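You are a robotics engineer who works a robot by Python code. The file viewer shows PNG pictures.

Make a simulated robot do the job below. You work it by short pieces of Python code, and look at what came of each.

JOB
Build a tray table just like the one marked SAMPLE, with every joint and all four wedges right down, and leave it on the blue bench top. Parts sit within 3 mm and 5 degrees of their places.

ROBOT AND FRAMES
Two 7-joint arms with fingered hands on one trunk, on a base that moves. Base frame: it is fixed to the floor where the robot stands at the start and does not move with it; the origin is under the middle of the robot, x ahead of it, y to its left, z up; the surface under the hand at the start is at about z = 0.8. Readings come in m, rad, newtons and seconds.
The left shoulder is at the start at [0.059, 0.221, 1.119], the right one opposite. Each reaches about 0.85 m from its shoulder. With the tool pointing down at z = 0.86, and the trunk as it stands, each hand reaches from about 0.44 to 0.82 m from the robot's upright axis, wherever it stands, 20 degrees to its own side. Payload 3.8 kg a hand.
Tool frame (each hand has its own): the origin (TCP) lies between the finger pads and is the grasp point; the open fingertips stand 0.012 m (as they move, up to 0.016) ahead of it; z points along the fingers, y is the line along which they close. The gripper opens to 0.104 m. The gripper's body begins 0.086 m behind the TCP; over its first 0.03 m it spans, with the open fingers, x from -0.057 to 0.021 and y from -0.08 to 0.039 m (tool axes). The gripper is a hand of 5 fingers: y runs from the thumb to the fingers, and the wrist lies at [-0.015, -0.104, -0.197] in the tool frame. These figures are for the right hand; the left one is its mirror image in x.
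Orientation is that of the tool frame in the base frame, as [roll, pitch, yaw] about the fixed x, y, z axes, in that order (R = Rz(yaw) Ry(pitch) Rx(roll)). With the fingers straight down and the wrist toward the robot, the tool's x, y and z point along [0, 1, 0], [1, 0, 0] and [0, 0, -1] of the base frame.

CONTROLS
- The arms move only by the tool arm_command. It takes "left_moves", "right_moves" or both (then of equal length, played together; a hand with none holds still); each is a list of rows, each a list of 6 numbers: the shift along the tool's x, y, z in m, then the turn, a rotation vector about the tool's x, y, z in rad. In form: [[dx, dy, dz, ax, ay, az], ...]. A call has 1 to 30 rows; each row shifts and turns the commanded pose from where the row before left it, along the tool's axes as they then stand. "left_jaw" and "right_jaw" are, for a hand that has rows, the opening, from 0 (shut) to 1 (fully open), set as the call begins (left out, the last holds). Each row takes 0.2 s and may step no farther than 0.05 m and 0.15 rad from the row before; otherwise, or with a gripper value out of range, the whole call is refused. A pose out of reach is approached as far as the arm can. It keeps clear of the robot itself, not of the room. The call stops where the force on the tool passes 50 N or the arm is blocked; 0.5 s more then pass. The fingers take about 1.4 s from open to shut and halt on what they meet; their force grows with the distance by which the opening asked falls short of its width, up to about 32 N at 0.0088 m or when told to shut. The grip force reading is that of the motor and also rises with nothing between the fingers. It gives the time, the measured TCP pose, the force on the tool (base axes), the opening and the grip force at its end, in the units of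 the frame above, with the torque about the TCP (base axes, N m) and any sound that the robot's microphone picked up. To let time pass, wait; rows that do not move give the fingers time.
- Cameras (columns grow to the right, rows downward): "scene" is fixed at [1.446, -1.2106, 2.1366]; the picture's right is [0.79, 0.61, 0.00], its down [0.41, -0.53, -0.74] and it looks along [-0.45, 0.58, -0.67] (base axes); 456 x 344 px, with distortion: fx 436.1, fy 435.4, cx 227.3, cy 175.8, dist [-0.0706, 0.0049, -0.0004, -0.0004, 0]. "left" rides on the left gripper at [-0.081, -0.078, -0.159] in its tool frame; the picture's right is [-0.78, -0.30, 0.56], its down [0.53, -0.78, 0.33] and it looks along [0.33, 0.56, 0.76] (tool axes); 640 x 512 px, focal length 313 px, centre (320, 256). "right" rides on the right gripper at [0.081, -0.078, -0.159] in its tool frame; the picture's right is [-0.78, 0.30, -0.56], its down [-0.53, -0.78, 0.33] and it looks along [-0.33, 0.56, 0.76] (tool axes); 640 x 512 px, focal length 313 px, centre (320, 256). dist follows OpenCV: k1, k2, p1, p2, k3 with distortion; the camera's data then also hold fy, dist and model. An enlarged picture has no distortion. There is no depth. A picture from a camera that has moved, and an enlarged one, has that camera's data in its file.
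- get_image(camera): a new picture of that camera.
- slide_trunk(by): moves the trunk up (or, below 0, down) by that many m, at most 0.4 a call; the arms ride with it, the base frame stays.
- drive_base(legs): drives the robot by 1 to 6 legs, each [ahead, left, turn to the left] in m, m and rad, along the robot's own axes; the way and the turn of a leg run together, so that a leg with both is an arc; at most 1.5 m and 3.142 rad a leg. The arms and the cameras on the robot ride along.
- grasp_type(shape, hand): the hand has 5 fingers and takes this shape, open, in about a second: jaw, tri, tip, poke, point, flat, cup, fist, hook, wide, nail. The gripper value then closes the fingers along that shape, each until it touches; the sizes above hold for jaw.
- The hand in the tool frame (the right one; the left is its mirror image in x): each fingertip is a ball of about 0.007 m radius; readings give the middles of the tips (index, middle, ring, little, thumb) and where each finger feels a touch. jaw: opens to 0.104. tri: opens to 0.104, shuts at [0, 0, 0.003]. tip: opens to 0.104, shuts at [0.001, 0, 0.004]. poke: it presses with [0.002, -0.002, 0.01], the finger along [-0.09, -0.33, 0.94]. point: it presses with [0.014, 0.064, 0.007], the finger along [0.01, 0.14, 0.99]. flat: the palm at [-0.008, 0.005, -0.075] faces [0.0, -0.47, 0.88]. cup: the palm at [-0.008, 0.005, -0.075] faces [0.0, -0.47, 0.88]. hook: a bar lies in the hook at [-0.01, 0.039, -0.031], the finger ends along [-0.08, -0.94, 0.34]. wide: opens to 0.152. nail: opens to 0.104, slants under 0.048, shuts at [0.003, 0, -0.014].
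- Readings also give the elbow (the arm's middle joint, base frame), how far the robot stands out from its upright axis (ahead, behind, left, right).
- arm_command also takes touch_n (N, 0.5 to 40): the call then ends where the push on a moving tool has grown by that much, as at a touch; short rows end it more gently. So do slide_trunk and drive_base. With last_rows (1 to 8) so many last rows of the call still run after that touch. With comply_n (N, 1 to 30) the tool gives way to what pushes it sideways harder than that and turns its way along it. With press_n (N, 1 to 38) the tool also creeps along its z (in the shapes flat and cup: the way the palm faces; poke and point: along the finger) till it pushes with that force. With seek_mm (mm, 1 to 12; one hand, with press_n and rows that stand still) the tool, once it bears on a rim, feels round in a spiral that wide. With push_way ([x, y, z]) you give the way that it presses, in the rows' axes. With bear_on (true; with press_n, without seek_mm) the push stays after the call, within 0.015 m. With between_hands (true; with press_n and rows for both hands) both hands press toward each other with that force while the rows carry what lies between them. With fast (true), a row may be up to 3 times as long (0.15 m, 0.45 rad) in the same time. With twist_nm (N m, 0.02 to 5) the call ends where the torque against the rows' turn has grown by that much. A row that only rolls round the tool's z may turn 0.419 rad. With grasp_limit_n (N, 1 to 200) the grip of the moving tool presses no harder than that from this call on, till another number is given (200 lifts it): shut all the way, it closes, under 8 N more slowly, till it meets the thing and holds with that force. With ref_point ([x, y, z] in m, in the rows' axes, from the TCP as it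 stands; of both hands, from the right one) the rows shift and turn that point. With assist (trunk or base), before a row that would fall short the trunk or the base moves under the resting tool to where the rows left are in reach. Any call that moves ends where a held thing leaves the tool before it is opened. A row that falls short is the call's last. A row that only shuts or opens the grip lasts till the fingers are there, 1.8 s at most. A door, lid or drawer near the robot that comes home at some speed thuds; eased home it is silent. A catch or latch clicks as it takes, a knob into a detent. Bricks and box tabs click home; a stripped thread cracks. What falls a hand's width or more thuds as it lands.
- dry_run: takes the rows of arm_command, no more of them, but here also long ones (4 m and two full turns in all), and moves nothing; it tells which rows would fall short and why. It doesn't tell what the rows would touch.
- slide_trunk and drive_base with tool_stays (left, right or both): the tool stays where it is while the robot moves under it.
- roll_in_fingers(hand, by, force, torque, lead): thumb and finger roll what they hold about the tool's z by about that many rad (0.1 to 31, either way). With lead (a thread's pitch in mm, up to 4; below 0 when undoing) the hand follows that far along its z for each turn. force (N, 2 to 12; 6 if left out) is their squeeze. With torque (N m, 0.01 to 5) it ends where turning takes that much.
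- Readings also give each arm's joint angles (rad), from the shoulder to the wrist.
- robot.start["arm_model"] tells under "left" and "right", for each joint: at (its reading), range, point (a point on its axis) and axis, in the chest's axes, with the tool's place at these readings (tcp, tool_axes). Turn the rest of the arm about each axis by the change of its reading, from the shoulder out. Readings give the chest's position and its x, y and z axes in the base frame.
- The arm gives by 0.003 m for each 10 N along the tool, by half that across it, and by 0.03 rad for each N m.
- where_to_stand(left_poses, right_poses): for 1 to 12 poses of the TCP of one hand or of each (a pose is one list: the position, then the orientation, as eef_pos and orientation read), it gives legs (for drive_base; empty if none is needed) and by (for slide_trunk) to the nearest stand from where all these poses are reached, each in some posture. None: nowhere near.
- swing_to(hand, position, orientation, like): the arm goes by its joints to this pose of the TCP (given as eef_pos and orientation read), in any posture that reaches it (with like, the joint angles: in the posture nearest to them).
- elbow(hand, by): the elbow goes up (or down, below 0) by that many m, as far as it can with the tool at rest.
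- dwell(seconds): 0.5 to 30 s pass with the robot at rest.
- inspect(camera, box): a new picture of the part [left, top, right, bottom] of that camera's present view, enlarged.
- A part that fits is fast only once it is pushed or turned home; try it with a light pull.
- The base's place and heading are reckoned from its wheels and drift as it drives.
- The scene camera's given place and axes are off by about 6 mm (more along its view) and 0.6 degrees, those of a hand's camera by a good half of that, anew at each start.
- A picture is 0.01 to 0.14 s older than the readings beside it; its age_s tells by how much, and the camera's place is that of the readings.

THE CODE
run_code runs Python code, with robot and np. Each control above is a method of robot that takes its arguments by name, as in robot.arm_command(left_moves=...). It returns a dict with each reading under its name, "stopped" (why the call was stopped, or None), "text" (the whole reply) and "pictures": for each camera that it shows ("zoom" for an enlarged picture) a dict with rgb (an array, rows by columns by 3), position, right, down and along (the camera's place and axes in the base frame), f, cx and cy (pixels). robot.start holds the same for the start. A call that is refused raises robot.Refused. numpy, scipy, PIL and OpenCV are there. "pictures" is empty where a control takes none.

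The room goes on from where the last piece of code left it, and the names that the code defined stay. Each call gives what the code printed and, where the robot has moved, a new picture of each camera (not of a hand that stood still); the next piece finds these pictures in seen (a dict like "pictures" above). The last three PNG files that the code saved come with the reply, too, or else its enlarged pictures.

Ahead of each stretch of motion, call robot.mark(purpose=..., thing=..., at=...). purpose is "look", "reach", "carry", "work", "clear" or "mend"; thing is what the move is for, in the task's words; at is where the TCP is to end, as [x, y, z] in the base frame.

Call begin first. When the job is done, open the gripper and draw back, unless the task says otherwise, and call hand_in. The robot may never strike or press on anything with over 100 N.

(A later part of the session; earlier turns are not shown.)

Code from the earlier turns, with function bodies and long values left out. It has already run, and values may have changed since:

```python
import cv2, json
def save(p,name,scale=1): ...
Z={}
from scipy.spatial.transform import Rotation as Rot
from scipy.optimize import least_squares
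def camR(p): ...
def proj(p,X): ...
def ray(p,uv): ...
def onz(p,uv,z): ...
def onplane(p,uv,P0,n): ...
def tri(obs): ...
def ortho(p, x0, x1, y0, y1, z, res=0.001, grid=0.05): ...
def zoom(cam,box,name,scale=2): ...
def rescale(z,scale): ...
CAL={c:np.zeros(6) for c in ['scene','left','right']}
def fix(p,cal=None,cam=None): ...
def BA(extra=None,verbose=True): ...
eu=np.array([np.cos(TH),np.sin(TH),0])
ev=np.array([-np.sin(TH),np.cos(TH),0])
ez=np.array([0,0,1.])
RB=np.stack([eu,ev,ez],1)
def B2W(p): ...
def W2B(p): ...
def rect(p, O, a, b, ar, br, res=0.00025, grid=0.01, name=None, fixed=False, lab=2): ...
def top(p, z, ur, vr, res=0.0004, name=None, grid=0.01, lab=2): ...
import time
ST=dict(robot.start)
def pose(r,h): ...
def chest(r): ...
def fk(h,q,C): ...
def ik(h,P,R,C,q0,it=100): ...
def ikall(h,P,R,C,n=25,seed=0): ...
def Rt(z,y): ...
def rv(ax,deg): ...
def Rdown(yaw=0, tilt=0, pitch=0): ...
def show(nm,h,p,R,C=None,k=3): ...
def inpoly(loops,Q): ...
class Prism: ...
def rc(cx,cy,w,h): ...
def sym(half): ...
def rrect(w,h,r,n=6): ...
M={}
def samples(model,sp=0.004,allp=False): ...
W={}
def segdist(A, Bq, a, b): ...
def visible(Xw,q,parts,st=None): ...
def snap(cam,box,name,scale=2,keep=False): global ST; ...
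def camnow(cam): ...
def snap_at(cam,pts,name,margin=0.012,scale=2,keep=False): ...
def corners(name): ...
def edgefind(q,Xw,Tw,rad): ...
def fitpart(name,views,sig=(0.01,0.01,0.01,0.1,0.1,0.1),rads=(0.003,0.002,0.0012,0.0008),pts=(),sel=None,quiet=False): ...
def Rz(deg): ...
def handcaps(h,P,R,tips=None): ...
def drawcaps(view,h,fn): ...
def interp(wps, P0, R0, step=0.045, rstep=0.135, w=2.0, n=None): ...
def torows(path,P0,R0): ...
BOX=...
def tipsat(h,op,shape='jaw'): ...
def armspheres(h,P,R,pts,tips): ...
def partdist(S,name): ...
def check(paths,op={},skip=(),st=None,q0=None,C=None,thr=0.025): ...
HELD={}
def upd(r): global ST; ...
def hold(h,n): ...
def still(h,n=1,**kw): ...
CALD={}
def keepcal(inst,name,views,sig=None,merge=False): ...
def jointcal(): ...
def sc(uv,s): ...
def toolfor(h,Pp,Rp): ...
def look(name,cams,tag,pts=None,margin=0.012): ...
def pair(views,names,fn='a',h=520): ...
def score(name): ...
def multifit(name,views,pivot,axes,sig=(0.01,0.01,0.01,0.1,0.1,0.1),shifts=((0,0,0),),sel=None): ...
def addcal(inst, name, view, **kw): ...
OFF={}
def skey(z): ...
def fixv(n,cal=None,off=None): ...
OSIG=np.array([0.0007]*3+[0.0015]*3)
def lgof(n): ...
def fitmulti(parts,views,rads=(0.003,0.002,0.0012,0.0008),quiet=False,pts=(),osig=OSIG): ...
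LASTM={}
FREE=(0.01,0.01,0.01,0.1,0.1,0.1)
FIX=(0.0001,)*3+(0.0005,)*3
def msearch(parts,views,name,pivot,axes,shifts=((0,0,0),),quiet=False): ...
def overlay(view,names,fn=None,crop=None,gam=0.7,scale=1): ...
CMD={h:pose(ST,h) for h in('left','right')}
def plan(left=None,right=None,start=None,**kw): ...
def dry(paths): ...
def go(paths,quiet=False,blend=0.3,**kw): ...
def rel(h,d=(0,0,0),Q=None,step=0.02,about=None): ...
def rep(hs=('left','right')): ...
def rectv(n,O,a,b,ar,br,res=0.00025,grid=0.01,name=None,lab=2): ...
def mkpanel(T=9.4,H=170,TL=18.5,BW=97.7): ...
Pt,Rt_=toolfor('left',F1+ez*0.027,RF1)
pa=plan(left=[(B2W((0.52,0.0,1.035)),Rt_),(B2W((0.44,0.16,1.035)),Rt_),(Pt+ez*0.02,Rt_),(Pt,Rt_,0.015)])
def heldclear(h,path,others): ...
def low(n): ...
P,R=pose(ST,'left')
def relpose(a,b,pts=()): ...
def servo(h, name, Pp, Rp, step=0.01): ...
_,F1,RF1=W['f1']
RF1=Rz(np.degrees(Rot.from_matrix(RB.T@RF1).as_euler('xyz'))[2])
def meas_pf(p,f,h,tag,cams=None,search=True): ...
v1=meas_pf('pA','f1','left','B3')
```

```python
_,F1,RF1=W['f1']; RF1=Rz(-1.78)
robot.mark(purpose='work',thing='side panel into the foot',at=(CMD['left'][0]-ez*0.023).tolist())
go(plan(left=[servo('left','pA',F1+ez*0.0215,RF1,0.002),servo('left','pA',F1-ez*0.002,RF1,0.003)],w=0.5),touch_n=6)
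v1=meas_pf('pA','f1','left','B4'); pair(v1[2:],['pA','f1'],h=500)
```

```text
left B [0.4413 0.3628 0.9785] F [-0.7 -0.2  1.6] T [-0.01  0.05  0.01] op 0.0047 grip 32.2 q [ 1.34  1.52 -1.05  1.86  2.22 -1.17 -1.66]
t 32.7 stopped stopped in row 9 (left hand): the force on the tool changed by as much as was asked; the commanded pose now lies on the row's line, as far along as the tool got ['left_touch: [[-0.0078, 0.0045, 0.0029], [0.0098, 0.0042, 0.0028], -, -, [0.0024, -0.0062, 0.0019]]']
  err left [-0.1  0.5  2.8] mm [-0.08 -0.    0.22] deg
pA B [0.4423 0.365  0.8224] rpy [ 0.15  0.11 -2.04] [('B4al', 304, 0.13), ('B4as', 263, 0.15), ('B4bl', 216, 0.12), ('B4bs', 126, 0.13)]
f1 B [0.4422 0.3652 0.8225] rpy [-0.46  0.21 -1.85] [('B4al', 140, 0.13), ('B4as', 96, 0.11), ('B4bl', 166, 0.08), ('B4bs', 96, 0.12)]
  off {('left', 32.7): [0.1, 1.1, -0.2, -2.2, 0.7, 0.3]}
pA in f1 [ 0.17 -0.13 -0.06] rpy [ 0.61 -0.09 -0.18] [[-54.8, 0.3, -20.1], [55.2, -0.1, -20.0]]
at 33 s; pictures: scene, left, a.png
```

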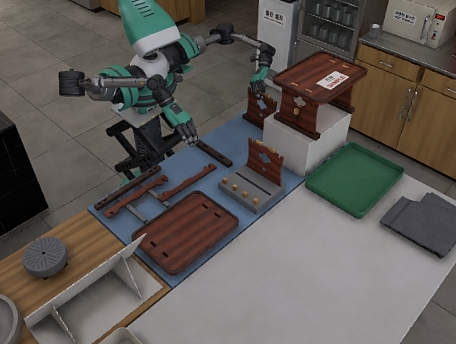

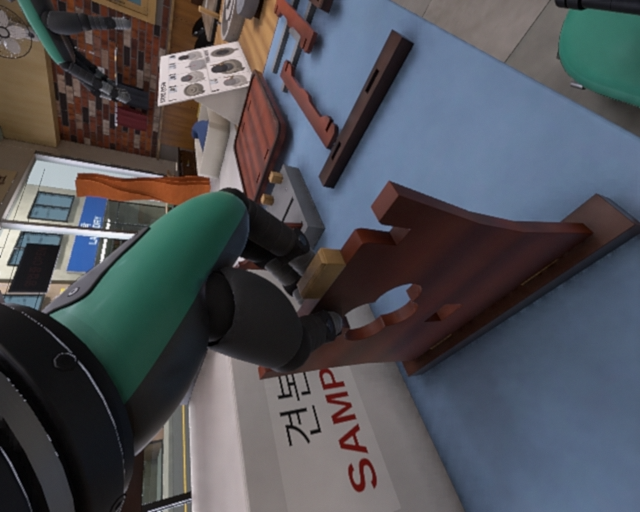

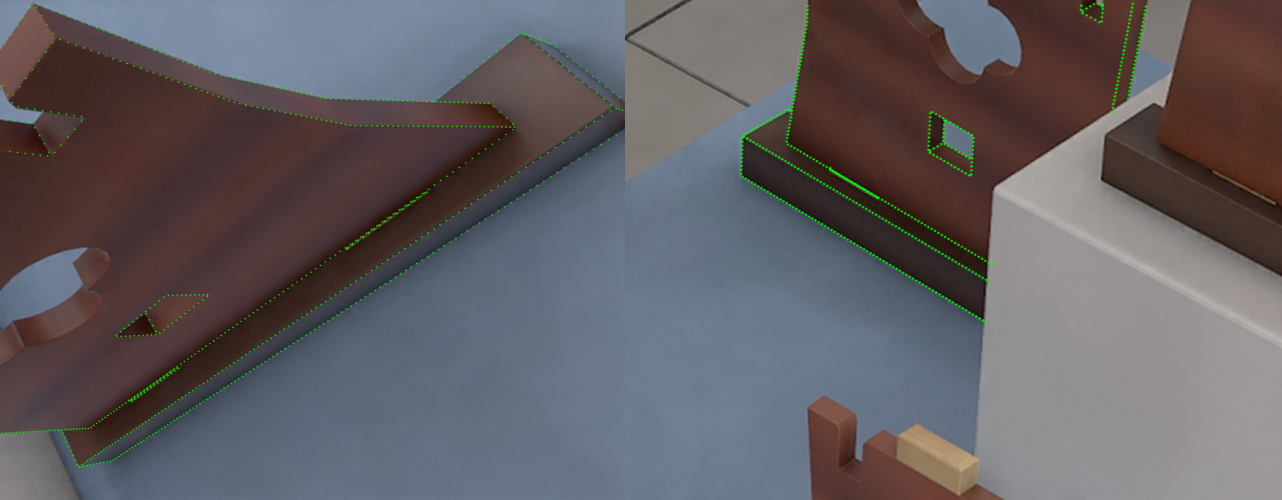

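```python
P0,R0=CMD['left']
go(plan(left=[rel('left',-ez*0.008,step=0.002),],w=0.5),touch_n=13)
v1=meas_pf('pA','f1','left','B5',search=False)
a=rectv('B5bs',W['pA'][1]-W['pA'][2][:,1]*0.0047,W['pA'][2][:,0],ez,(-0.125,0.03),(-0.03,0.02),0.00015,0)
save(a,'a.png')
```

```text
left B [0.441  0.3624 0.9772] F [ 0.7  1.  12.9] T [0.01 0.01 0.06] op 0.0048 grip 32.2 q [ 1.34  1.52 -1.05  1.87  2.23 -1.16 -1.67]
t 34.1 stopped None ['left_touch: [[-0.0073, 0.0042, 0.0032], [0.0102, 0.0039, 0.0034], -, -, [0.002, -0.006, 0.0023]]']
  err left [-0.3 -0.4  6.7] mm [ 0.08 -0.52 -0.06] deg
pA B [0.4423 0.365  0.8224] rpy [ 0.26  0.09 -2.07] [('B5al', 307, 0.12), ('B5as', 262, 0.15), ('B5bl', 213, 0.12), ('B5bs', 126, 0.15)]
f1 B [0.4421 0.3651 0.8225] rpy [-0.53  0.18 -1.9 ] [('B5al', 140, 0.13), ('B5as', 96, 0.11), ('B5bl', 164, 0.07), ('B5bs', 96, 0.11)]
  off {('left', 34.1): [0.0, 0.4, 0.6, -1.4, 0.8, -1.2]}
pA in f1 [ 0.18 -0.12 -0.09] rpy [ 0.79 -0.08 -0.17] [[-54.8, 0.3, -20.2], [55.2, -0.0, -20.0]]
at 34 s; pictures: scene, a.png
```

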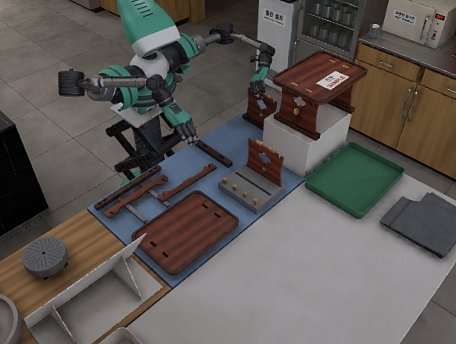

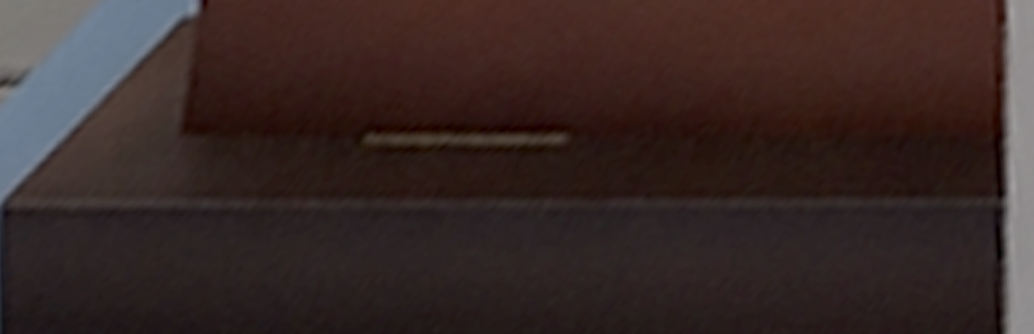

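```python
for h,nm in(('left','a'),('right','b')):
    P,R=pose(ST,h); z=snap_at('scene',[P,P+R@[0,-0.104,-0.24],P+R@[0.081*(1 if h=='right' else -1),-0.078,-0.159]],'hc'+h,0.03); im=z['rgb'].copy(); q=fix(z)
    for k,(a,b,r) in enumerate(handcaps(h,P,R,ST[h+'_fingertips'])[:3]):
        for t in (0,1):
            x=a+t*(b-a); d=(x-q['position'])@q['along']; u=proj(q,x); cv2.circle(im,(int(u[0]),int(u[1])),int(r*q['f']/d),(255,255,0),1)
    save(im,nm+'.png',0.8)
```

```text
at 34 s; pictures: a.png, b.png
```

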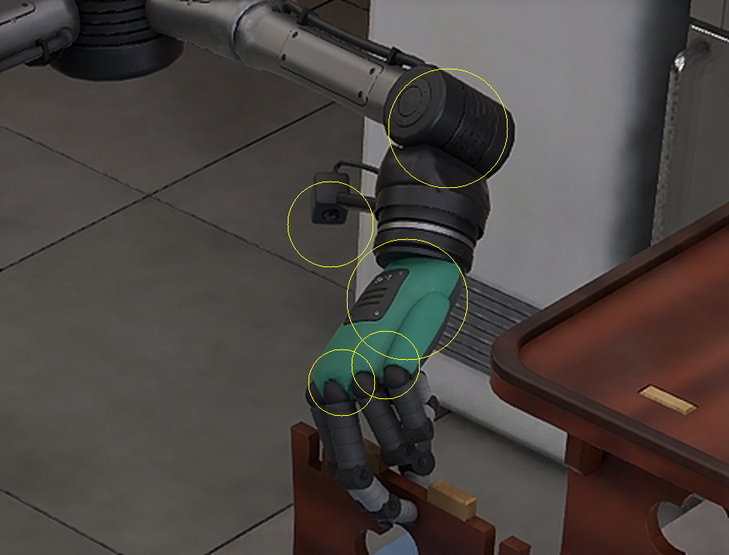

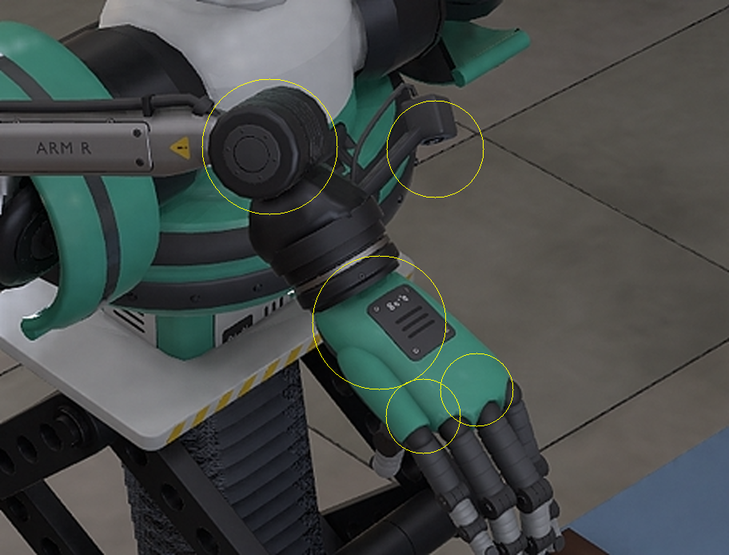

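```python
def handcaps(h,P,R,tips=None):
    sx=1 if h=='right' else -1
    f=lambda v:P+R@np.array([v[0]*sx,v[1],v[2]])
    wr=f((-0.015,-0.104,-0.197)); cm=f((0.086,-0.087,-0.171)); caps=[(f((-0.016,-0.035,-0.115)),wr,0.038),(f((0.002,0.016,-0.083)),f((-0.04,0.016,-0.09)),0.02),(cm,cm,0.021)]
    if tips is not None:
        for i,t in enumerate(tips):
            tp=P+R@np.array(t)
            if i<4:
                b=f(([0.012,-0.008,-0.028,-0.047][i],0.018,-0.08)); mid=(tp+b)/2+R[:,1]*0.012*(1.2-min(1,abs(t[1])/0.06)*0.5)
                if t[2]<-0.035: mid=f((abs(t[0])*-1-0.004,0.022,-0.04))
                caps+=[(tp,mid,0.0085),(mid,b,0.011)]
            else:
                b=f((0.004,-0.028,-0.10)); mid=0.55*tp+0.45*b-R[:,1]*0.004; caps+=[(tp,mid,0.0095),(mid,b,0.017)]
    return caps
SHAPE={'left':'tri','right':'tri'}
def tipsat(h,op):
    if SHAPE[h]=='jaw':
        o=np.array([[0.006,0.059,0.003],[-0.011,0.059,0.004],[-0.028,0.06,0],[-0.043,0.057,-0.019],[0,-0.06,0.002]]); s=np.array([[0.006,0.007,0.004],[-0.011,0.007,0.004],[-0.027,0.008,0],[-0.042,0.01,-0.012],[0,-0.008,0.003]])
    else:
        o=np.array([[0.009,0.059,0.004],[-0.009,0.059,0.004],[-0.024,-0.007,-0.052],[-0.037,-0.009,-0.058],[0,-0.059,0.002]]); s=o.copy(); s[[0,1,4],1]=[0.007,0.007,-0.008]
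    t=s+(o-s)*op; t[:,0]*=1 if h=='right' else -1; return t
_,PS,RS=W['str']
OFFS=0.055; TILT=30
Rg=Rdown(1.08,TILT); Pg=PS-RS[:,1]*OFFS+ez*0.0035
p1=plan(right=[(Pg+ez*0.07-ev*0.02,Rg),(Pg,Rg,0.02)]); q=check(p1,{'right':0.45}); dry(p1)
RT=Rz(-2.0); tu,tv=RT[:,0],RT[:,1]
hole=W['pA'][1]+ez*0.0498
SF=hole-tv*0.135   # stretcher centre at its place
Ri=Rdown(-2.0,TILT); Pi=SF-tv*OFFS+ez*0.0035
p2=plan(right=[(Pg+ez*0.06,Rg,0.02),(Pi-tv*0.06+ez*0.01,Ri),(Pi,Ri,0.02)],start={'right':(Pg,Rg)}); q=check(p2,{'right':0.2},q0=q,skip=['str'],thr=0.05)
Rl=Rdown(-2.0,0); Pl=SF+tv*0.062+ez*0.003
P,R=CMD['left']
p3=plan(left=[(P+ez*0.06,R,0.02),(Pl+ez*0.19,Rl),(Pl,Rl,0.03)],right=[(Pi,Ri)],start={'right':(Pi,Ri)}); q=check(p3,{'right':0.2,'left':0.45},q0=q,skip=['str'],thr=0.05)
```

```text
rows 15 ikerr {'right': np.float64(0.0001)} margin {'right': 0.19} {'right': [-0.19, 0.33, 1.1, 1.99, 1.31, -1.71, -0.27]}
  close: {('right', 'bench'): (0.012, 'm', 14), ('right', 'str'): (0.002, 'l', 14), ('right', 'a2'): (0.004, 'm', 14)}
DRY every row is in reach
rows 21 ikerr {'right': np.float64(0.033)} margin {'right': 0.02} {'right': [0.55, -0.0, -0.84, 2.02, -0.06, -1.54, 1.22]}
  close: {('right', 'bench'): (0.017, 'm', 0), ('right', 'f2'): (0.047, 'm', 14), ('right', 'a2'): (0.017, 'm', 0)}
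rows 24 ikerr {'left': np.float64(0.0001), 'right': np.float64(0.0001)} margin {'left': 0.24, 'right': 0.4} {'left': [1.26, 1.39, -1.22, 2.26, 0.95, -1.06, 0.85], 'right': [0.55, -0.0, -0.84, 2.02, -0.06, -1.54, 1.22]}
  close: {('left', 'pA'): (0.008, 'knuckles', 23), ('right', 'bench'): (0.042, 'elbow', 0), ('L', 'R'): (0.001, 'cam/cam', 21)}
at 34 s; pictures: scene
```

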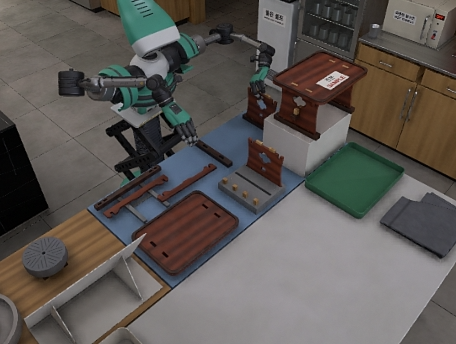

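```python
OFFS=0.065; TILT=35
Rg=Rdown(1.08,TILT); Pg=PS-RS[:,1]*OFFS+ez*0.004
p1=plan(right=[(Pg+ez*0.07-ev*0.01,Rg),(Pg,Rg,0.02)]); q=check(p1,{'right':0.4}); dry(p1)
Ri=Rdown(-2.0,TILT); Pi=SF-tv*OFFS+ez*0.004
p2=plan(right=[(Pg+ez*0.05,Rg,0.02),(B2W((0.47,-0.30,0.89)),Ri),(B2W((0.47,-0.05,0.89)),Ri),(Pi-tv*0.06,Ri),(Pi,Ri,0.02)],start={'right':(Pg,Rg)}); q=check(p2,{'right':0.2},q0=q,skip=['str'],thr=0.05)
dry({'right':p1['right']+p2['right']})
p3=plan(left=[(P+ez*0.06,R,0.02),(Pl+ez*0.19,Rl),(Pl,Rl,0.03)],right=[(Pi,Ri)],start={'right':(Pi,Ri)}); q=check(p3,{'right':0.2,'left':0.45},q0=q,skip=['str'],thr=0.05)
```

```text
rows 15 ikerr {'right': np.float64(0.0001)} margin {'right': 0.18} {'right': [-0.16, 0.37, 1.11, 1.89, 1.37, -1.74, -0.27]}
  close: {('right', 'bench'): (0.012, 'm', 14), ('right', 'str'): (-0.001, 'l', 14), ('right', 'a2'): (0.006, 'm', 14)}
DRY every row is in reach
rows 21 ikerr {'right': np.float64(0.0001)} margin {'right': 0.14} {'right': [0.37, -0.08, -0.72, 2.08, -0.12, -1.44, 1.07]}
  close: {('right', 'bench'): (0.017, 'm', 0), ('right', 'f2'): (0.041, 'm', 15), ('right', 'a1'): (0.047, 'm', 6), ('right', 'a2'): (0.017, 'm', 0)}
DRY every row is in reach
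rows 24 ikerr {'left': np.float64(0.0001), 'right': np.float64(0.0001)} margin {'left': 0.24, 'right': 0.32} {'left': [1.26, 1.39, -1.22, 2.26, 0.95, -1.06, 0.85], 'right': [0.37, -0.08, -0.72, 2.08, -0.12, -1.44, 1.07]}
  close: {('left', 'pA'): (0.008, 'knuckles', 23), ('L', 'R'): (0.027, 'cam/cam', 21)}
at 34 s; pictures: scene
```

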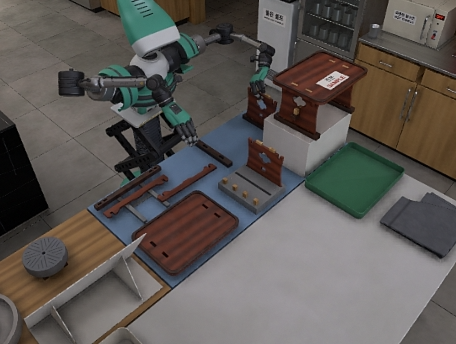

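```python
robot.mark(purpose='reach',thing='stretcher',at=Pg.tolist())
r=robot.grasp_type(shape='tri',hand='right'); upd(r)
pa=plan(right=[(Pg+ez*0.055-ev*0.005,Rg)],left=[rel('left',ez*0.004)])
go(pa,right_jaw=0.4)
print(ST['right_elbow'],ST['right_fingertips'])
vs=look('str',['right','scene'],'C1')+look('a2',['right'],'C2')
fitmulti({'str':(0.01,0.01,0.0005,0.003,0.003,0.05),'a2':(0.001,)*3+(0.003,)*3},vs,rads=(0.004,0.003,0.002,0.001))
pair(vs[:2],['str','a2'])
```

```text
left B [0.4412 0.3631 0.977 ] F [ 1.2 -0.8  7.5] T [ 0.   -0.03  0.09] op 0.0047 grip 32.1 q [ 1.34  1.52 -1.05  1.86  2.23 -1.17 -1.66]
right B [ 0.3396 -0.449   0.8852] F [0.5 0.7 0.7] T [0.03 0.   0.01] op 0.0413 grip 0.1 q [-0.27  0.51  1.17  1.93  1.54 -1.71 -0.14]
t 37.9 stopped None ['left_touch: [[-0.0069, 0.0035, 0.0035], [0.0075, 0.0037, 0.0024], -, -, [0.0025, -0.0057, 0.0017]]']
  err left [ 0.2  0.7 -4.2] mm [-0.09  0.35  0.06] deg
  err right [-3.3 -0.6  0.7] mm [ 0.12 -0.12 -0.33] deg
[-0.0345, -0.3856, 0.8958] [[0.0095, 0.0281, 0.0037], [-0.0096, 0.0267, 0.0037], [-0.0258, -0.0067, -0.0544], [-0.0357, -0.0079, -0.0619], [0.0008, -0.0286, 0.0031]]
str B [ 0.3409 -0.3781  0.8249] rpy [-0.14  0.19  1.17] [('C1r', 207, 0.09), ('C1s', 316, 0.24), ('C2r', 137, 0.12)]
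a2 B [ 0.3864 -0.3834  0.8198] rpy [-93.03 -89.86  93.19] [('C1r', 189, 0.12), ('C1s', 257, 0.11), ('C2r', 189, 0.11)]
  off {('right', 37.9): [0.7, 0.8, -1.9, 0.1, 0.4, -0.2]}
at 38 s; pictures: scene, right, a.png
```

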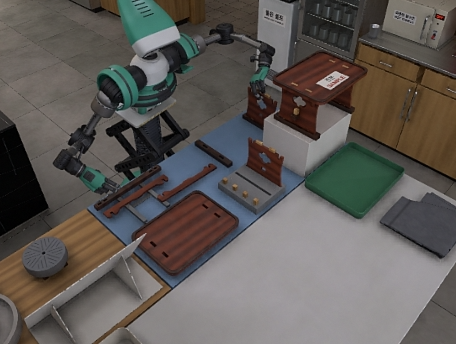

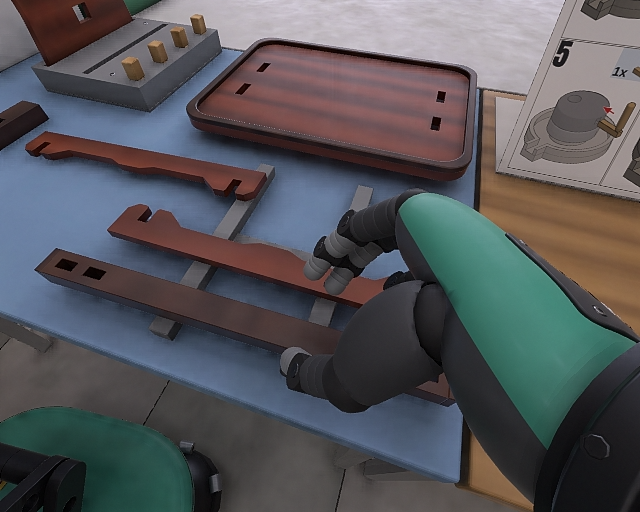

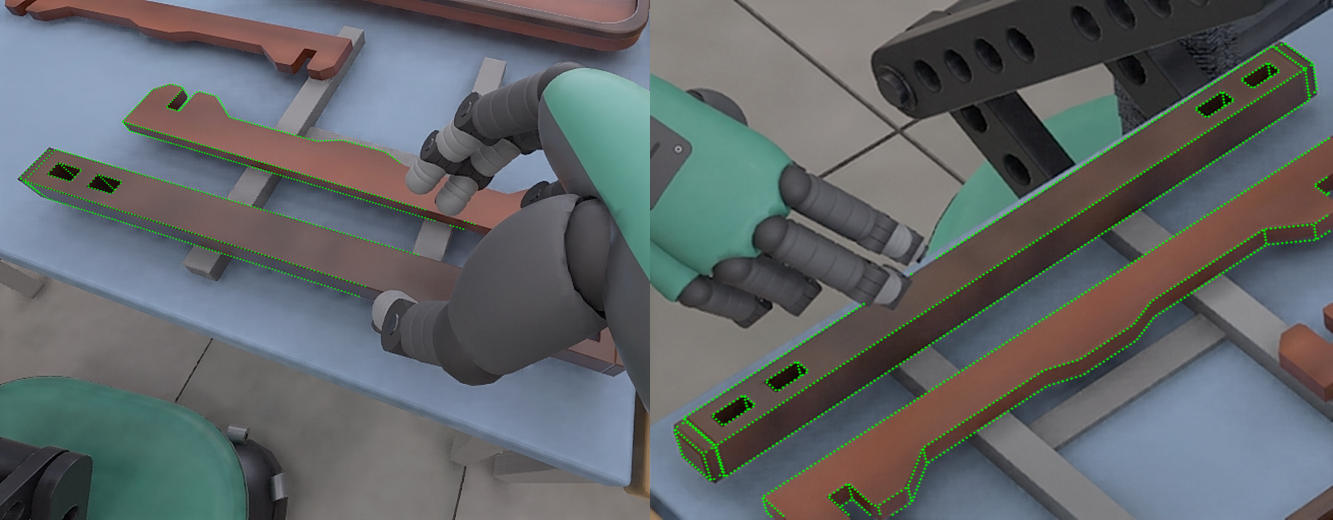

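```python
from scipy.sparse import lil_matrix
def jointcal(verbose=True):
    cams=['scene','left','right']; sig={'scene':[.004,.004,.008,.008,.008,.008],'left':[.003]*3+[.004]*3,'right':[.003]*3+[.004]*3}
    names=list(CALD); keys=sorted({skey(Z[d[0]]) for I in CALD.values() for d in I['D']}-{None}); n0=18+6*len(names)
    def res(v,rep_=False):
        cal={c:v[6*i:6*i+6] for i,c in enumerate(cams)}; off={k:v[n0+6*i:n0+6*i+6] for i,k in enumerate(keys)}; F={}; r=[]; info=[]
        for j,nm in enumerate(names):
            I=CALD[nm]; u=v[18+6*j:24+6*j]; P=I['P']+u[:3]; R=Rot.from_rotvec(u[3:]).as_matrix()@I['R']
            for n,x,uv,nr,w,ppm in I['D']:
                if n not in F: F[n]=fixv(n,cal,off)
                e=((proj(F[n],x@R.T+P)-uv)*nr).sum(1)/ppm*1000; c=0.4
                r.append(np.sign(e)*c*np.sqrt(np.log1p((e/c)**2))*w/0.25*min(1,np.sqrt(12/len(e)))); info.append((nm,n,round(float(np.median(np.abs(e))),2)))
            r.append(u/np.array([.01]*3+[.05]*3))
            if I['flat'] is not None: r.append((R@np.array(I['flat'],float))[:2]/0.002)
            if I.get('z') is not None: r.append(np.array([(P[2]-I['z'])/0.0005]))
        for c in cams: r.append(cal[c]/sig[c])
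        for k in keys: r.append(off[k]/OSIG)
        return info if rep_ else np.concatenate(r)
    s=least_squares(res,np.concatenate([CAL[c] for c in cams]+[np.zeros(6)]*len(names)+[np.zeros(6)]*len(keys)),x_scale=0.001,max_nfev=20)
    for i,c in enumerate(cams): CAL[c]=s.x[6*i:6*i+6].copy()
    OFF.clear(); OFF.update({k:s.x[n0+6*i:n0+6*i+6].copy() for i,k in enumerate(keys)})
    for j,nm in enumerate(names):
        I=CALD[nm]; u=s.x[18+6*j:24+6*j]; I['P']=I['P']+u[:3]; I['R']=Rot.from_rotvec(u[3:]).as_matrix()@I['R']; s.x[18+6*j:24+6*j]=0
    cov=np.linalg.inv(s.jac.T@s.jac); print({c:np.round(CAL[c]*1000,1).tolist() for c in cams}); print('sd',np.round(np.sqrt(np.diag(cov))[:18]*1000,1))
    if verbose: print({k:np.round(o*1000,1).tolist() for k,o in OFF.items()}); print('worst',sorted(res(s.x,True),key=lambda t:-t[2])[:5])
def addm(inst,name,flat=None,dz=0):
    D=[(d[0],d[1]+[0,0,dz])+tuple(d[2:]) for d in LASTM[name]]
    if inst in CALD: vs_={d[0] for d in D}; CALD[inst]['D']=[d for d in CALD[inst]['D'] if d[0] not in vs_]+D
    else: CALD[inst]=dict(P=W[name][1].copy(),R=W[name][2].copy(),D=D,flat=flat)
addm('pA_set','pA'); addm('f1_set','f1',(0,0,1)); addm('str','str'); addm('a2','a2')
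v3=look('a1',['right'],'C3'); fitmulti({'a1':(0.002,)*3+(0.005,)*3},v3,osig=OSIG*0.1); addm('a1','a1')
v4=look('pB',['right'],'C4'); fitmulti({'pB':(0.003,)*3+(0.005,)*3},v4,osig=OSIG*0.1); addm('pB','pB',dz=0.0015)
t=time.time(); jointcal(); print(time.time()-t)
for n in CALD: print(n,W2B(CALD[n]['P']),np.round(np.degrees(Rot.from_matrix(RB.T@CALD[n]['R']).as_euler('xyz')),2))
```

```text
a1 B [ 0.5119 -0.173   0.8109] rpy [-99.06  87.35 -98.61] [('C3r', 329, 0.11)]
  off {('right', 37.9): [0.0, -0.0, -0.0, 0.0, 0.0, 0.0]}
pB B [0.717  0.0685 0.8255] rpy [0.05 0.1  0.2 ] [('C4r', 64, 0.05)]
  off {('right', 37.9): [-0.0, 0.0, 0.0, -0.0, 0.0, -0.0]}
{'scene': [-1.1, -3.3, 3.2, -15.0, 2.5, 1.6], 'left': [0.1, 3.9, -3.5, 1.2, -1.5, -2.8], 'right': [2.2, 3.0, 5.5, 1.2, 0.0, -1.7]}
sd [2.2 1.9 1.2 0.9 1.1 1.  0.9 0.7 1.  1.3 1.1 1.2 0.9 1.  1.2 1.5 1.5 1.5]
{('left', 0.0): [0.2, 0.2, 0.1, 0.3, -0.8, -0.2], ('left', 4.0): [0.4, -0.1, -1.0, -0.8, 1.4, 0.2], ('left', 12.5): [0.0, 0.2, -0.3, 0.3, -0.1, 0.0], ('left', 14.0): [0.0, -0.2, -0.3, 0.1, 0.1, 0.1], ('left', 19.2): [-0.8, -0.1, 1.0, 1.0, -1.5, -1.1], ('left', 34.1): [0.1, 0.2, 0.4, -0.7, 0.8, 0.4], ('right', 0.0): [0.0, 0.0, 0.6, -0.5, 0.1, 0.3], ('right', 37.9): [0.1, 0.1, -0.3, 0.7, -0.1, -0.5]}
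worst [('str', 'L2', 0.32), ('f1', 's13', 0.26), ('a2', 'L2', 0.25), ('str', 's10', 0.25), ('a1', 'L2', 0.24)]
13.141689777374268
pA [ 0.7162 -0.0022  0.8235] [-0.01 -0.01  0.12]
pB [0.716  0.0679 0.8237] [0.1  0.04 0.11]
f1 [0.4411 0.3648 0.8223] [ 0.01 -0.03 -1.98]
f2 [0.4469 0.4728 0.8218] [ -0.     0.04 -12.04]
a1 [ 0.5106 -0.1741  0.8132] [-91.86  87.28 -91.72]
a2 [ 0.3865 -0.3833  0.8199] [-51.67 -89.98  51.81]
str [ 0.3413 -0.3781  0.825 ] [-0.1   0.03  1.15]
f2_air [0.4286 0.0443 0.8307] [ 1.58 -2.48 -2.67]
f2_set [0.4304 0.0403 0.822 ] [-0.01 -0.   -1.31]
pA_set [0.4414 0.3657 0.8221] [ 0.32  0.02 -2.03]
f1_set [0.4412 0.3658 0.8223] [-0.1  -0.01 -1.94]
at 38 s; pictures: 170_zoom.png, 172_zoom.png
```

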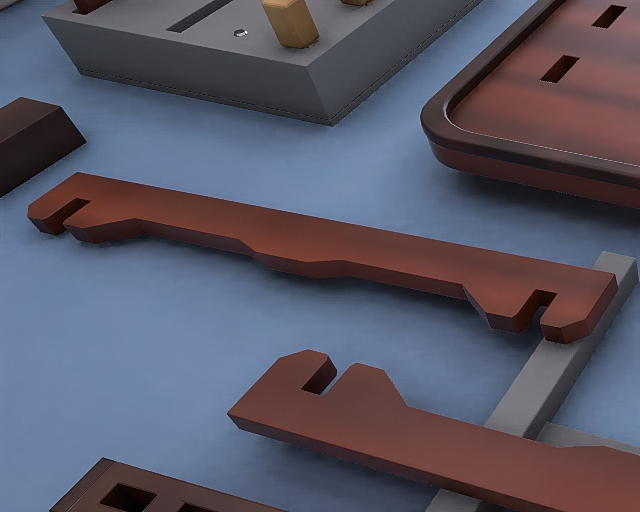

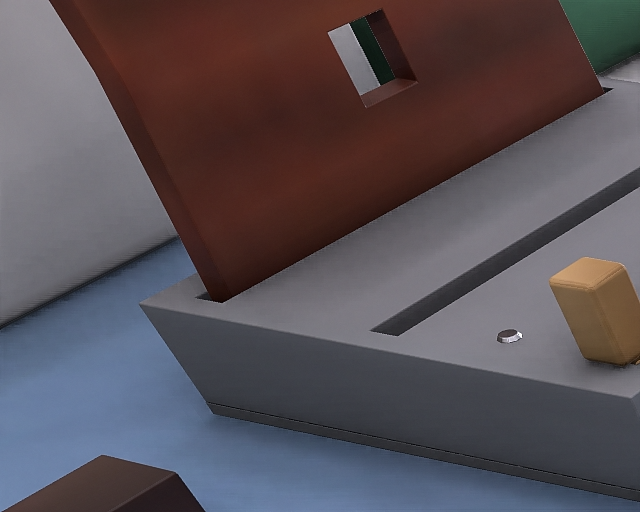

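```python
for n,i in dict(str='str',a1='a1',a2='a2',f1='f1_set',f2='f2_set',pA='pA_set').items(): W[n]=(W[n][0],CALD[i]['P'].copy(),CALD[i]['R'].copy())
W['pB']=('panel',CALD['pB']['P']+ez*0.0015,CALD['pB']['R'].copy()); hold('left','pA')
W['rack']=('rack',B2W((0.716,-0.007,0.836)),Rz(0.1))
go.__defaults__=(False,0.7); CMD['right']=pose(ST,'right')
_,PS,RS=W['str']; OFFS=0.08; TILT=30
Rg=Rdown(1.15,TILT); Pg=PS-RS[:,1]*OFFS+ez*0.003
robot.mark(purpose='reach',thing='stretcher',at=Pg.tolist())
go(plan(right=[(Pg+ez*0.025,Rg,0.02),(Pg,Rg,0.012)]),touch_n=6)
vs=look('str',['right','scene'],'C5'); fitmulti({'str':(0.01,0.01,0.0005,0.003,0.003,0.05)},vs)
P,R=pose(ST,'right'); print((P-W['str'][1])@W['str'][2])
```

```text
right B [ 0.3446 -0.4583  0.8299] F [-0.3 -0.1  1.4] T [-0.01 -0.04  0.01] op 0.0413 grip 0.0 q [-0.3   0.45  1.09  1.89  1.43 -1.61 -0.3 ]
t 40.6 stopped None ['left_touch: [[-0.0064, 0.004, 0.0031], [0.0101, 0.003, 0.003], -, -, [0.0019, -0.0062, 0.0028]]', 'right_touch: [-, [-0.0118, 0.0438, -0.0003], -, -, -]']
  err right [ 1.7 -0.2  1.7] mm [ 0.02 -0.03  0.3 ] deg
str B [ 0.3411 -0.378   0.8249] rpy [-0.15  0.01  1.15] [('C5r', 179, 0.13), ('C5s', 237, 0.22)]
  off {('right', 40.6): [0.1, 0.7, -1.1, -0.6, -0.4, -0.9]}
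[ 0.0019 -0.0804  0.0048]
at 41 s; pictures: scene, right, 175_zoom.png, 177_zoom.png
```

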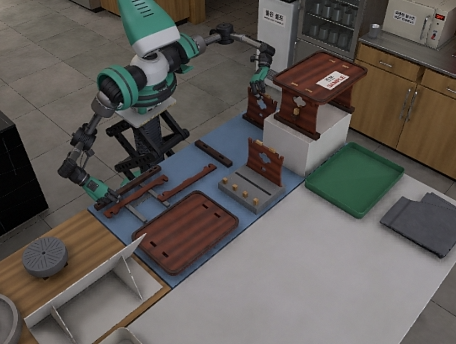

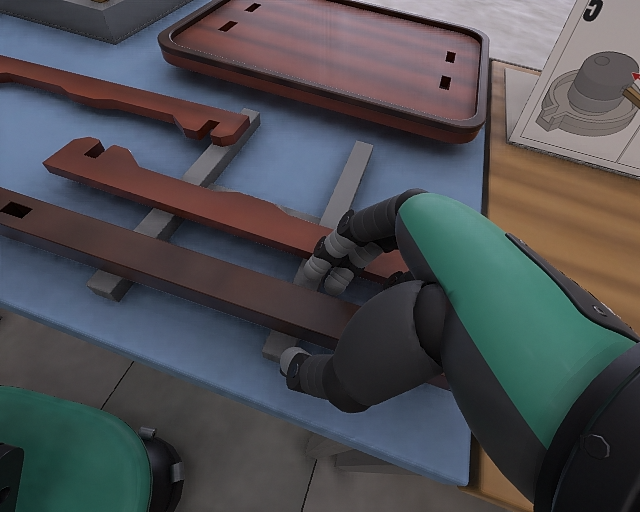

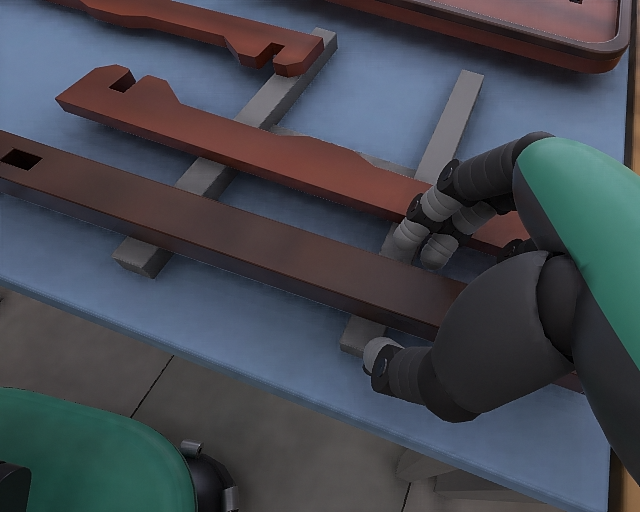

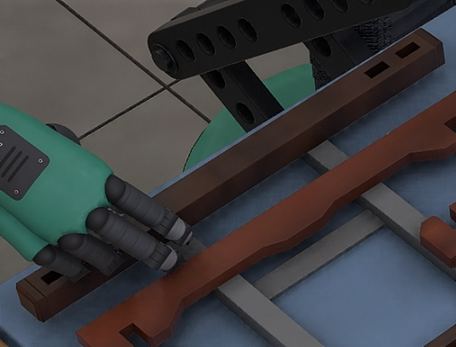

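```python
go(plan(right=[rel('right',-eu*0.002-ez*0.002)],w=0.01),right_jaw=0.3,quiet=True)
still('right',1,right_jaw=0.0); print(ST['right_fingertips'])
vs=look('str',['right','scene'],'C6'); fitmulti({'str':FREE},vs); hold('right','str')
robot.mark(purpose='carry',thing='stretcher',at=(SF-tv*OFFS).tolist())
go(plan(right=[rel('right',ez*0.045,step=0.015)]))
print(ST['right_fingertips'])
vs=look('str',['right','scene'],'C7'); P,R=pose(ST,'right')
msearch({'str':FREE},vs,'str',P,[(eu,[-9,-7.5,-6,-4.5,-3,-1.5,0,1.5]),(ez,[-2,0,2])])
pair(vs,['str','a2'])
```

```text
right B [ 0.3432 -0.4566  0.826 ] F [-0.2  0.6  0.7] T [0.01 0.   0.02] op 0.0207 grip 31.4 q [-0.3   0.44  1.09  1.89  1.43 -1.61 -0.3 ]
t 42.2 stopped None ['left_touch: [[-0.0067, 0.0043, 0.0036], [0.0102, 0.0037, 0.0036], -, -, [0.0012, -0.0055, 0.0023]]', 'right_touch: [[0.008, 0.0139, 0.0048], [-0.0113, 0.0135, 0.003], -, -, [-0.0001, -0.0095, 0.0017]]']
[[0.0083, 0.0176, 0.0041], [-0.0113, 0.0172, 0.0031], [-0.0249, -0.0061, -0.0604], [-0.0359, -0.0069, -0.0677], [0.0005, -0.0148, 0.0015]]
str B [ 0.3412 -0.3781  0.825 ] rpy [-0.27  1.42  0.82] [('C6r', 170, 0.06), ('C6s', 237, 0.2)]
  off {('right', 42.2): [0.0, 0.5, -0.6, -0.4, -0.2, -0.5]}
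right B [ 0.3442 -0.4586  0.8703] F [-0.5  0.9 -2. ] T [-0.07 -0.02  0.  ] op 0.0198 grip 31.8 q [-0.29  0.51  1.15  1.94  1.48 -1.68 -0.2 ]
t 43.9 stopped None ['left_touch: [[-0.0056, 0.0041, 0.0035], [0.01, 0.0032, 0.0035], -, -, [0.0022, -0.0058, 0.0022]]', 'right_touch: [[0.0081, 0.0143, 0.0034], [-0.0117, 0.0131, 0.003], -, [-0.0474, 0.0099, -0.04], [0.0001, -0.0107, 0.0022]]']
  err right [ 1.4 -1.3 -0.8] mm [-0.05 -0.05 -0.13] deg
[[0.0083, 0.0176, 0.0041], [-0.0113, 0.0172, 0.0031], [-0.0255, -0.0053, -0.0653], [-0.0369, -0.0048, -0.0704], [0.0005, -0.0148, 0.0015]]
str B [ 0.343  -0.3792  0.8653] rpy [-3.42  2.38 -0.47] [('C7r', 189, 0.06), ('C7s', 226, 0.1)]
  off {('right', 43.9): [0.2, 0.7, -0.6, -0.9, -0.3, -1.1]}
  score 331
at 44 s; pictures: scene, right, a.png
```

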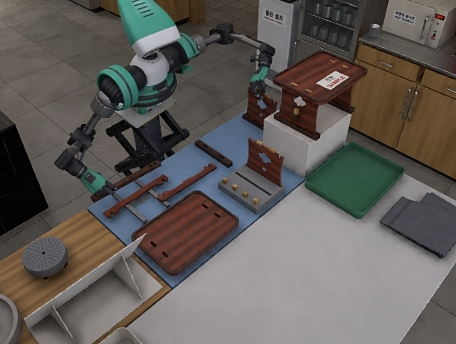

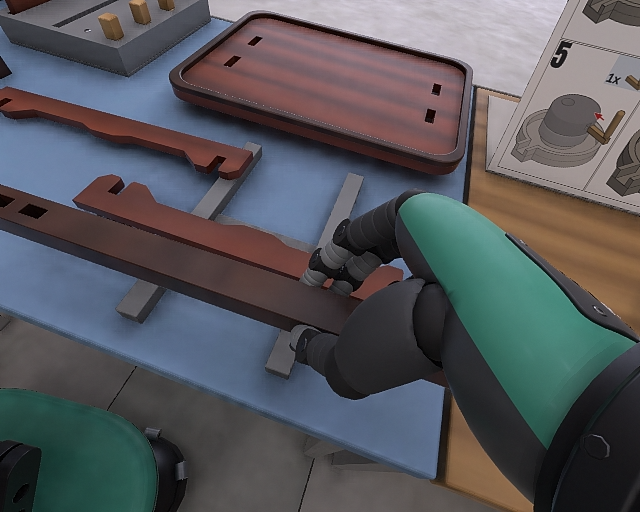

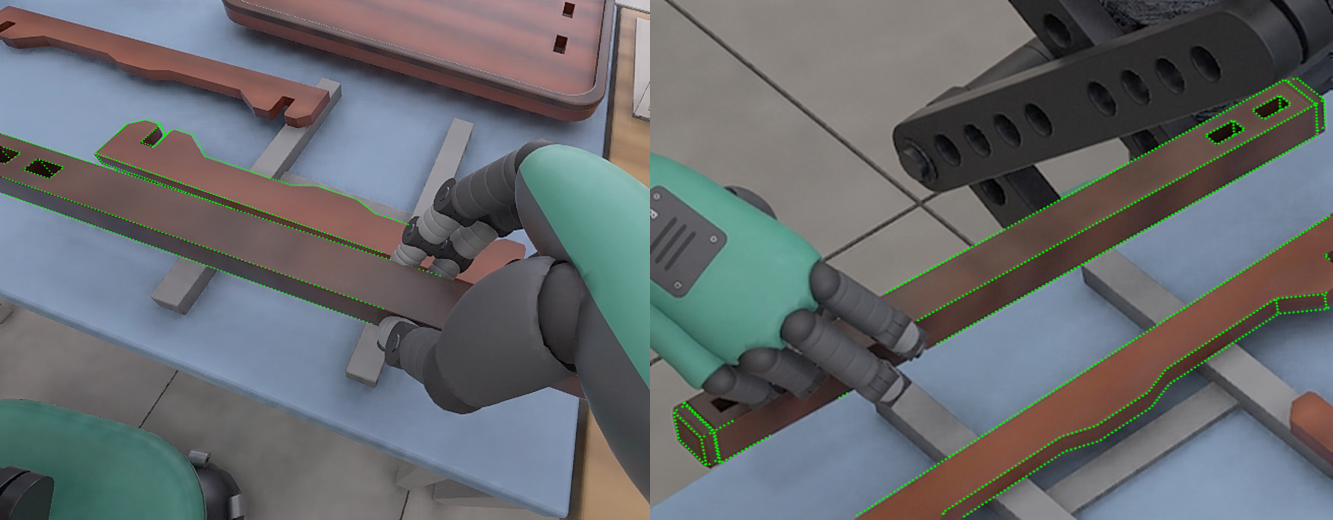

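```python
hold('right','str')
RT=Rz(-2.0); tu,tv=RT[:,0],RT[:,1]
hole=W['pA'][1]+W['pA'][2]@[0,0,0.0498]; SF=hole-tv*0.135
Pi,Ri=toolfor('right',SF-tv*(0.0423+0.015),RT); P,R=CMD['right']
pa=plan(right=[(B2W((0.44,-0.34,0.89)),Ri),(B2W((0.46,-0.10,0.885)),Ri),(Pi-tv*0.04,Ri),(Pi,Ri,0.02)])
check(pa,skip=['str'],thr=0.05); heldclear('right',pa['right'],['rack','pA','pB','f1','f2','a1','a2']); dry(pa)
go(pa); print(ST['right_elbow'])
def tipbox(n,sgn=1):
    _,P,R=W[n]; return np.array([P+R@[x,sgn*y,z] for x in(-0.03,0.03) for y in(0.11,0.2) for z in(-0.02,0.02)])
vs=look('str',['right','scene'],'C8a')+look('str',['right','scene','left'],'C8b',tipbox('str'),0.005)+look('pA',['left','right','scene'],'C8c'); P,R=pose(ST,'right')
msearch({'str':FREE,'pA':(0.001,)*3+(0.01,)*3},vs,'str',P,[(eu,[-1,0,1]),(ez,[-1,0,1])])
relpose('str','pA',[(0,172.5,0)])
pair([v for v in vs if v[:3]=='C8b'][:2],['str','pA'])
```

```text
rows 17 ikerr {'right': np.float64(0.0002)} margin {'right': 0.08} {'right': [0.3, 0.14, -0.62, 2.27, 0.03, -1.42, 1.02]}
  close: {('right', 'f2'): (0.034, 'm', 13), ('right', 'a1'): (0.049, 'm', 4), ('right', 'a2'): (0.034, 'm', 0)}
  held: {'rack': (0.138, 9), 'pA': (0.015, 16), 'pB': (0.15, 9), 'f1': (0.041, 16), 'f2': (0.04, 16), 'a1': (0.054, 6), 'a2': (0.032, 1)}
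DRY every row is in reach
right B [0.4298 0.0957 0.8702] F [-0.4 -0.8 -1.7] T [-0.09 -0.01  0.01] op 0.0188 grip 31.5 q [ 0.37  0.22 -0.68  2.27  0.07 -1.42  1.12]
t 47.6 stopped None ['left_touch: [[-0.0059, 0.0031, 0.0033], [0.0094, 0.0022, 0.0032], -, -, [0.0021, -0.0072, 0.0027]]', 'right_touch: [[0.0093, 0.0119, 0.0029], [-0.0078, 0.015, 0.0035], [-0.0326, 0.018, -0.0289], -, [-0.0019, -0.0096, 0.0021]]']
  err right [-3.7  1.5 -1.9] mm [ 0.01 -0.01  0.32] deg
[0.1404, -0.2688, 0.8396]
str B [0.4291 0.1764 0.8707] rpy [ 1.09  0.88 -1.6 ] [('C8ar', 47, 0.4), ('C8as', 123, 0.34), ('C8br', 17, 0.3), ('C8bs', 97, 0.35), ('C8bl', 8, 0.06), ('C8cl', 28, 0.45), ('C8cr', 47, 0.28), ('C8cs', 98, 0.39)]
pA B [0.4411 0.3654 0.8222] rpy [-0.07  0.01 -2.17] [('C8ar', 45, 0.1), ('C8as', 37, 0.15), ('C8br', 33, 0.12), ('C8bs', 172, 0.15), ('C8bl', 132, 0.12), ('C8cl', 303, 0.13), ('C8cr', 56, 0.09), ('C8cs', 237, 0.17)]
  off {('left', 47.6): [-0.1, 1.2, 1.2, -0.8, -0.3, -1.4], ('right', 47.6): [-0.4, 0.4, -0.1, -0.5, -0.4, -0.6]}
  score 766
str in pA [  -4.82 -189.36   48.37] rpy [1.16 0.87 0.56] [[-6.5, -16.9, 51.9]]
at 48 s; pictures: scene, right, a.png
```

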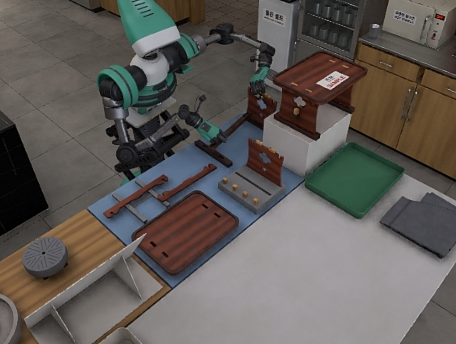

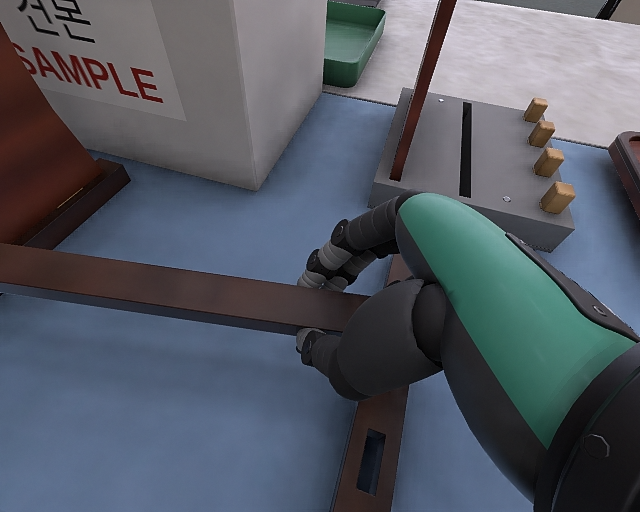

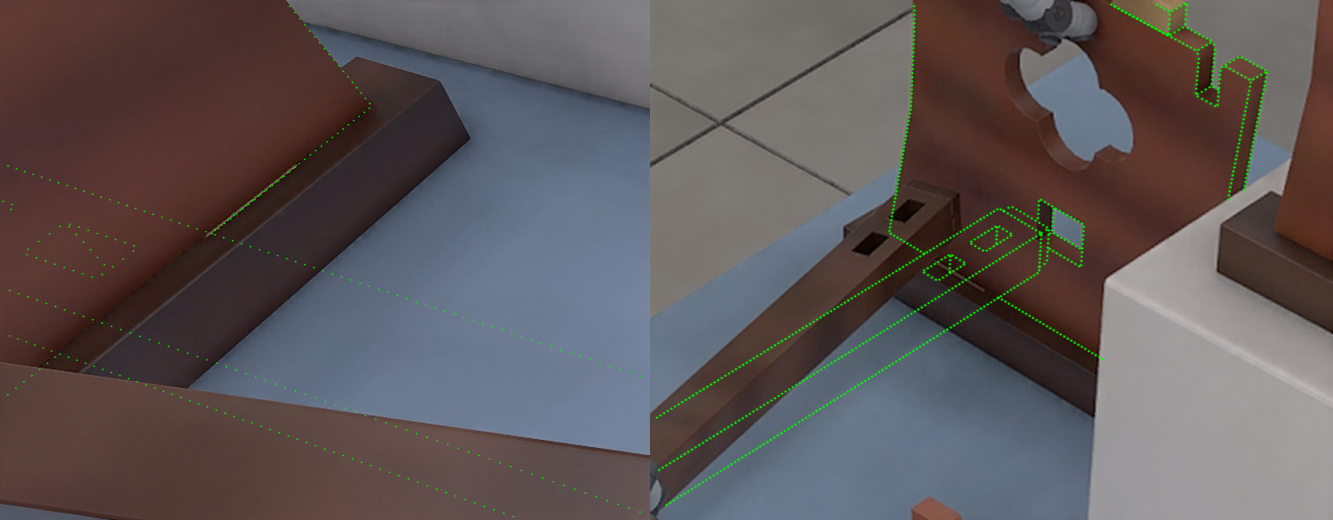

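```python
W['str']=('str',)+(lambda P,R,hh:(P+R@hh[1],R@hh[2]))(*pose(ST,'right'),HELD['right'])
vs=['C8ar','C8as','C8bs','C8cl','C8cs']
msearch({'str':FREE,'pA':(0.001,)*3+(0.01,)*3},['C8ar','C8as','C8bs'],'str',P,[(eu,[-3,-1.5,0,1.5]),(ez,[6,7.5,9,10.5,12])],quiet=True)
fitmulti({'str':FREE,'pA':(0.001,)*3+(0.01,)*3},vs)
relpose('str','pA',[(0,172.5,0)]); print(ST['right_fingertips']); print((P-W['str'][1])@W['str'][2])
pair(['C8ar','C8as'],['str','pA'])
```

```text
str B [0.4185 0.1725 0.869 ] rpy [ 0.36 -6.    9.72] [('C8ar', 136, 0.1), ('C8as', 242, 0.2), ('C8bs', 194, 0.14), ('C8cl', 109, 0.26), ('C8cs', 176, 0.16)]
pA B [0.441  0.3654 0.8222] rpy [-0.06  0.03 -2.19] [('C8ar', 55, 0.13), ('C8as', 53, 0.15), ('C8bs', 187, 0.14), ('C8cl', 306, 0.14), ('C8cs', 250, 0.17)]
  off {('left', 47.6): [-0.4, 1.5, 0.5, 1.2, 1.5, -0.2], ('right', 47.6): [-0.5, -0.1, 0.3, -0.2, -0.4, -1.9]}
str in pA [ -15.17 -193.71   46.59] rpy [ 0.41 -6.04 11.91] [[-50.9, -25.0, 47.8]]
[[0.009, 0.0169, 0.0028], [-0.0083, 0.019, 0.0044], [-0.025, -0.0042, -0.0656], [-0.0369, -0.0048, -0.0704], [-0.0029, -0.0148, 0.0004]]
[-0.0017 -0.0776  0.0018]
at 48 s; pictures: a.png
```

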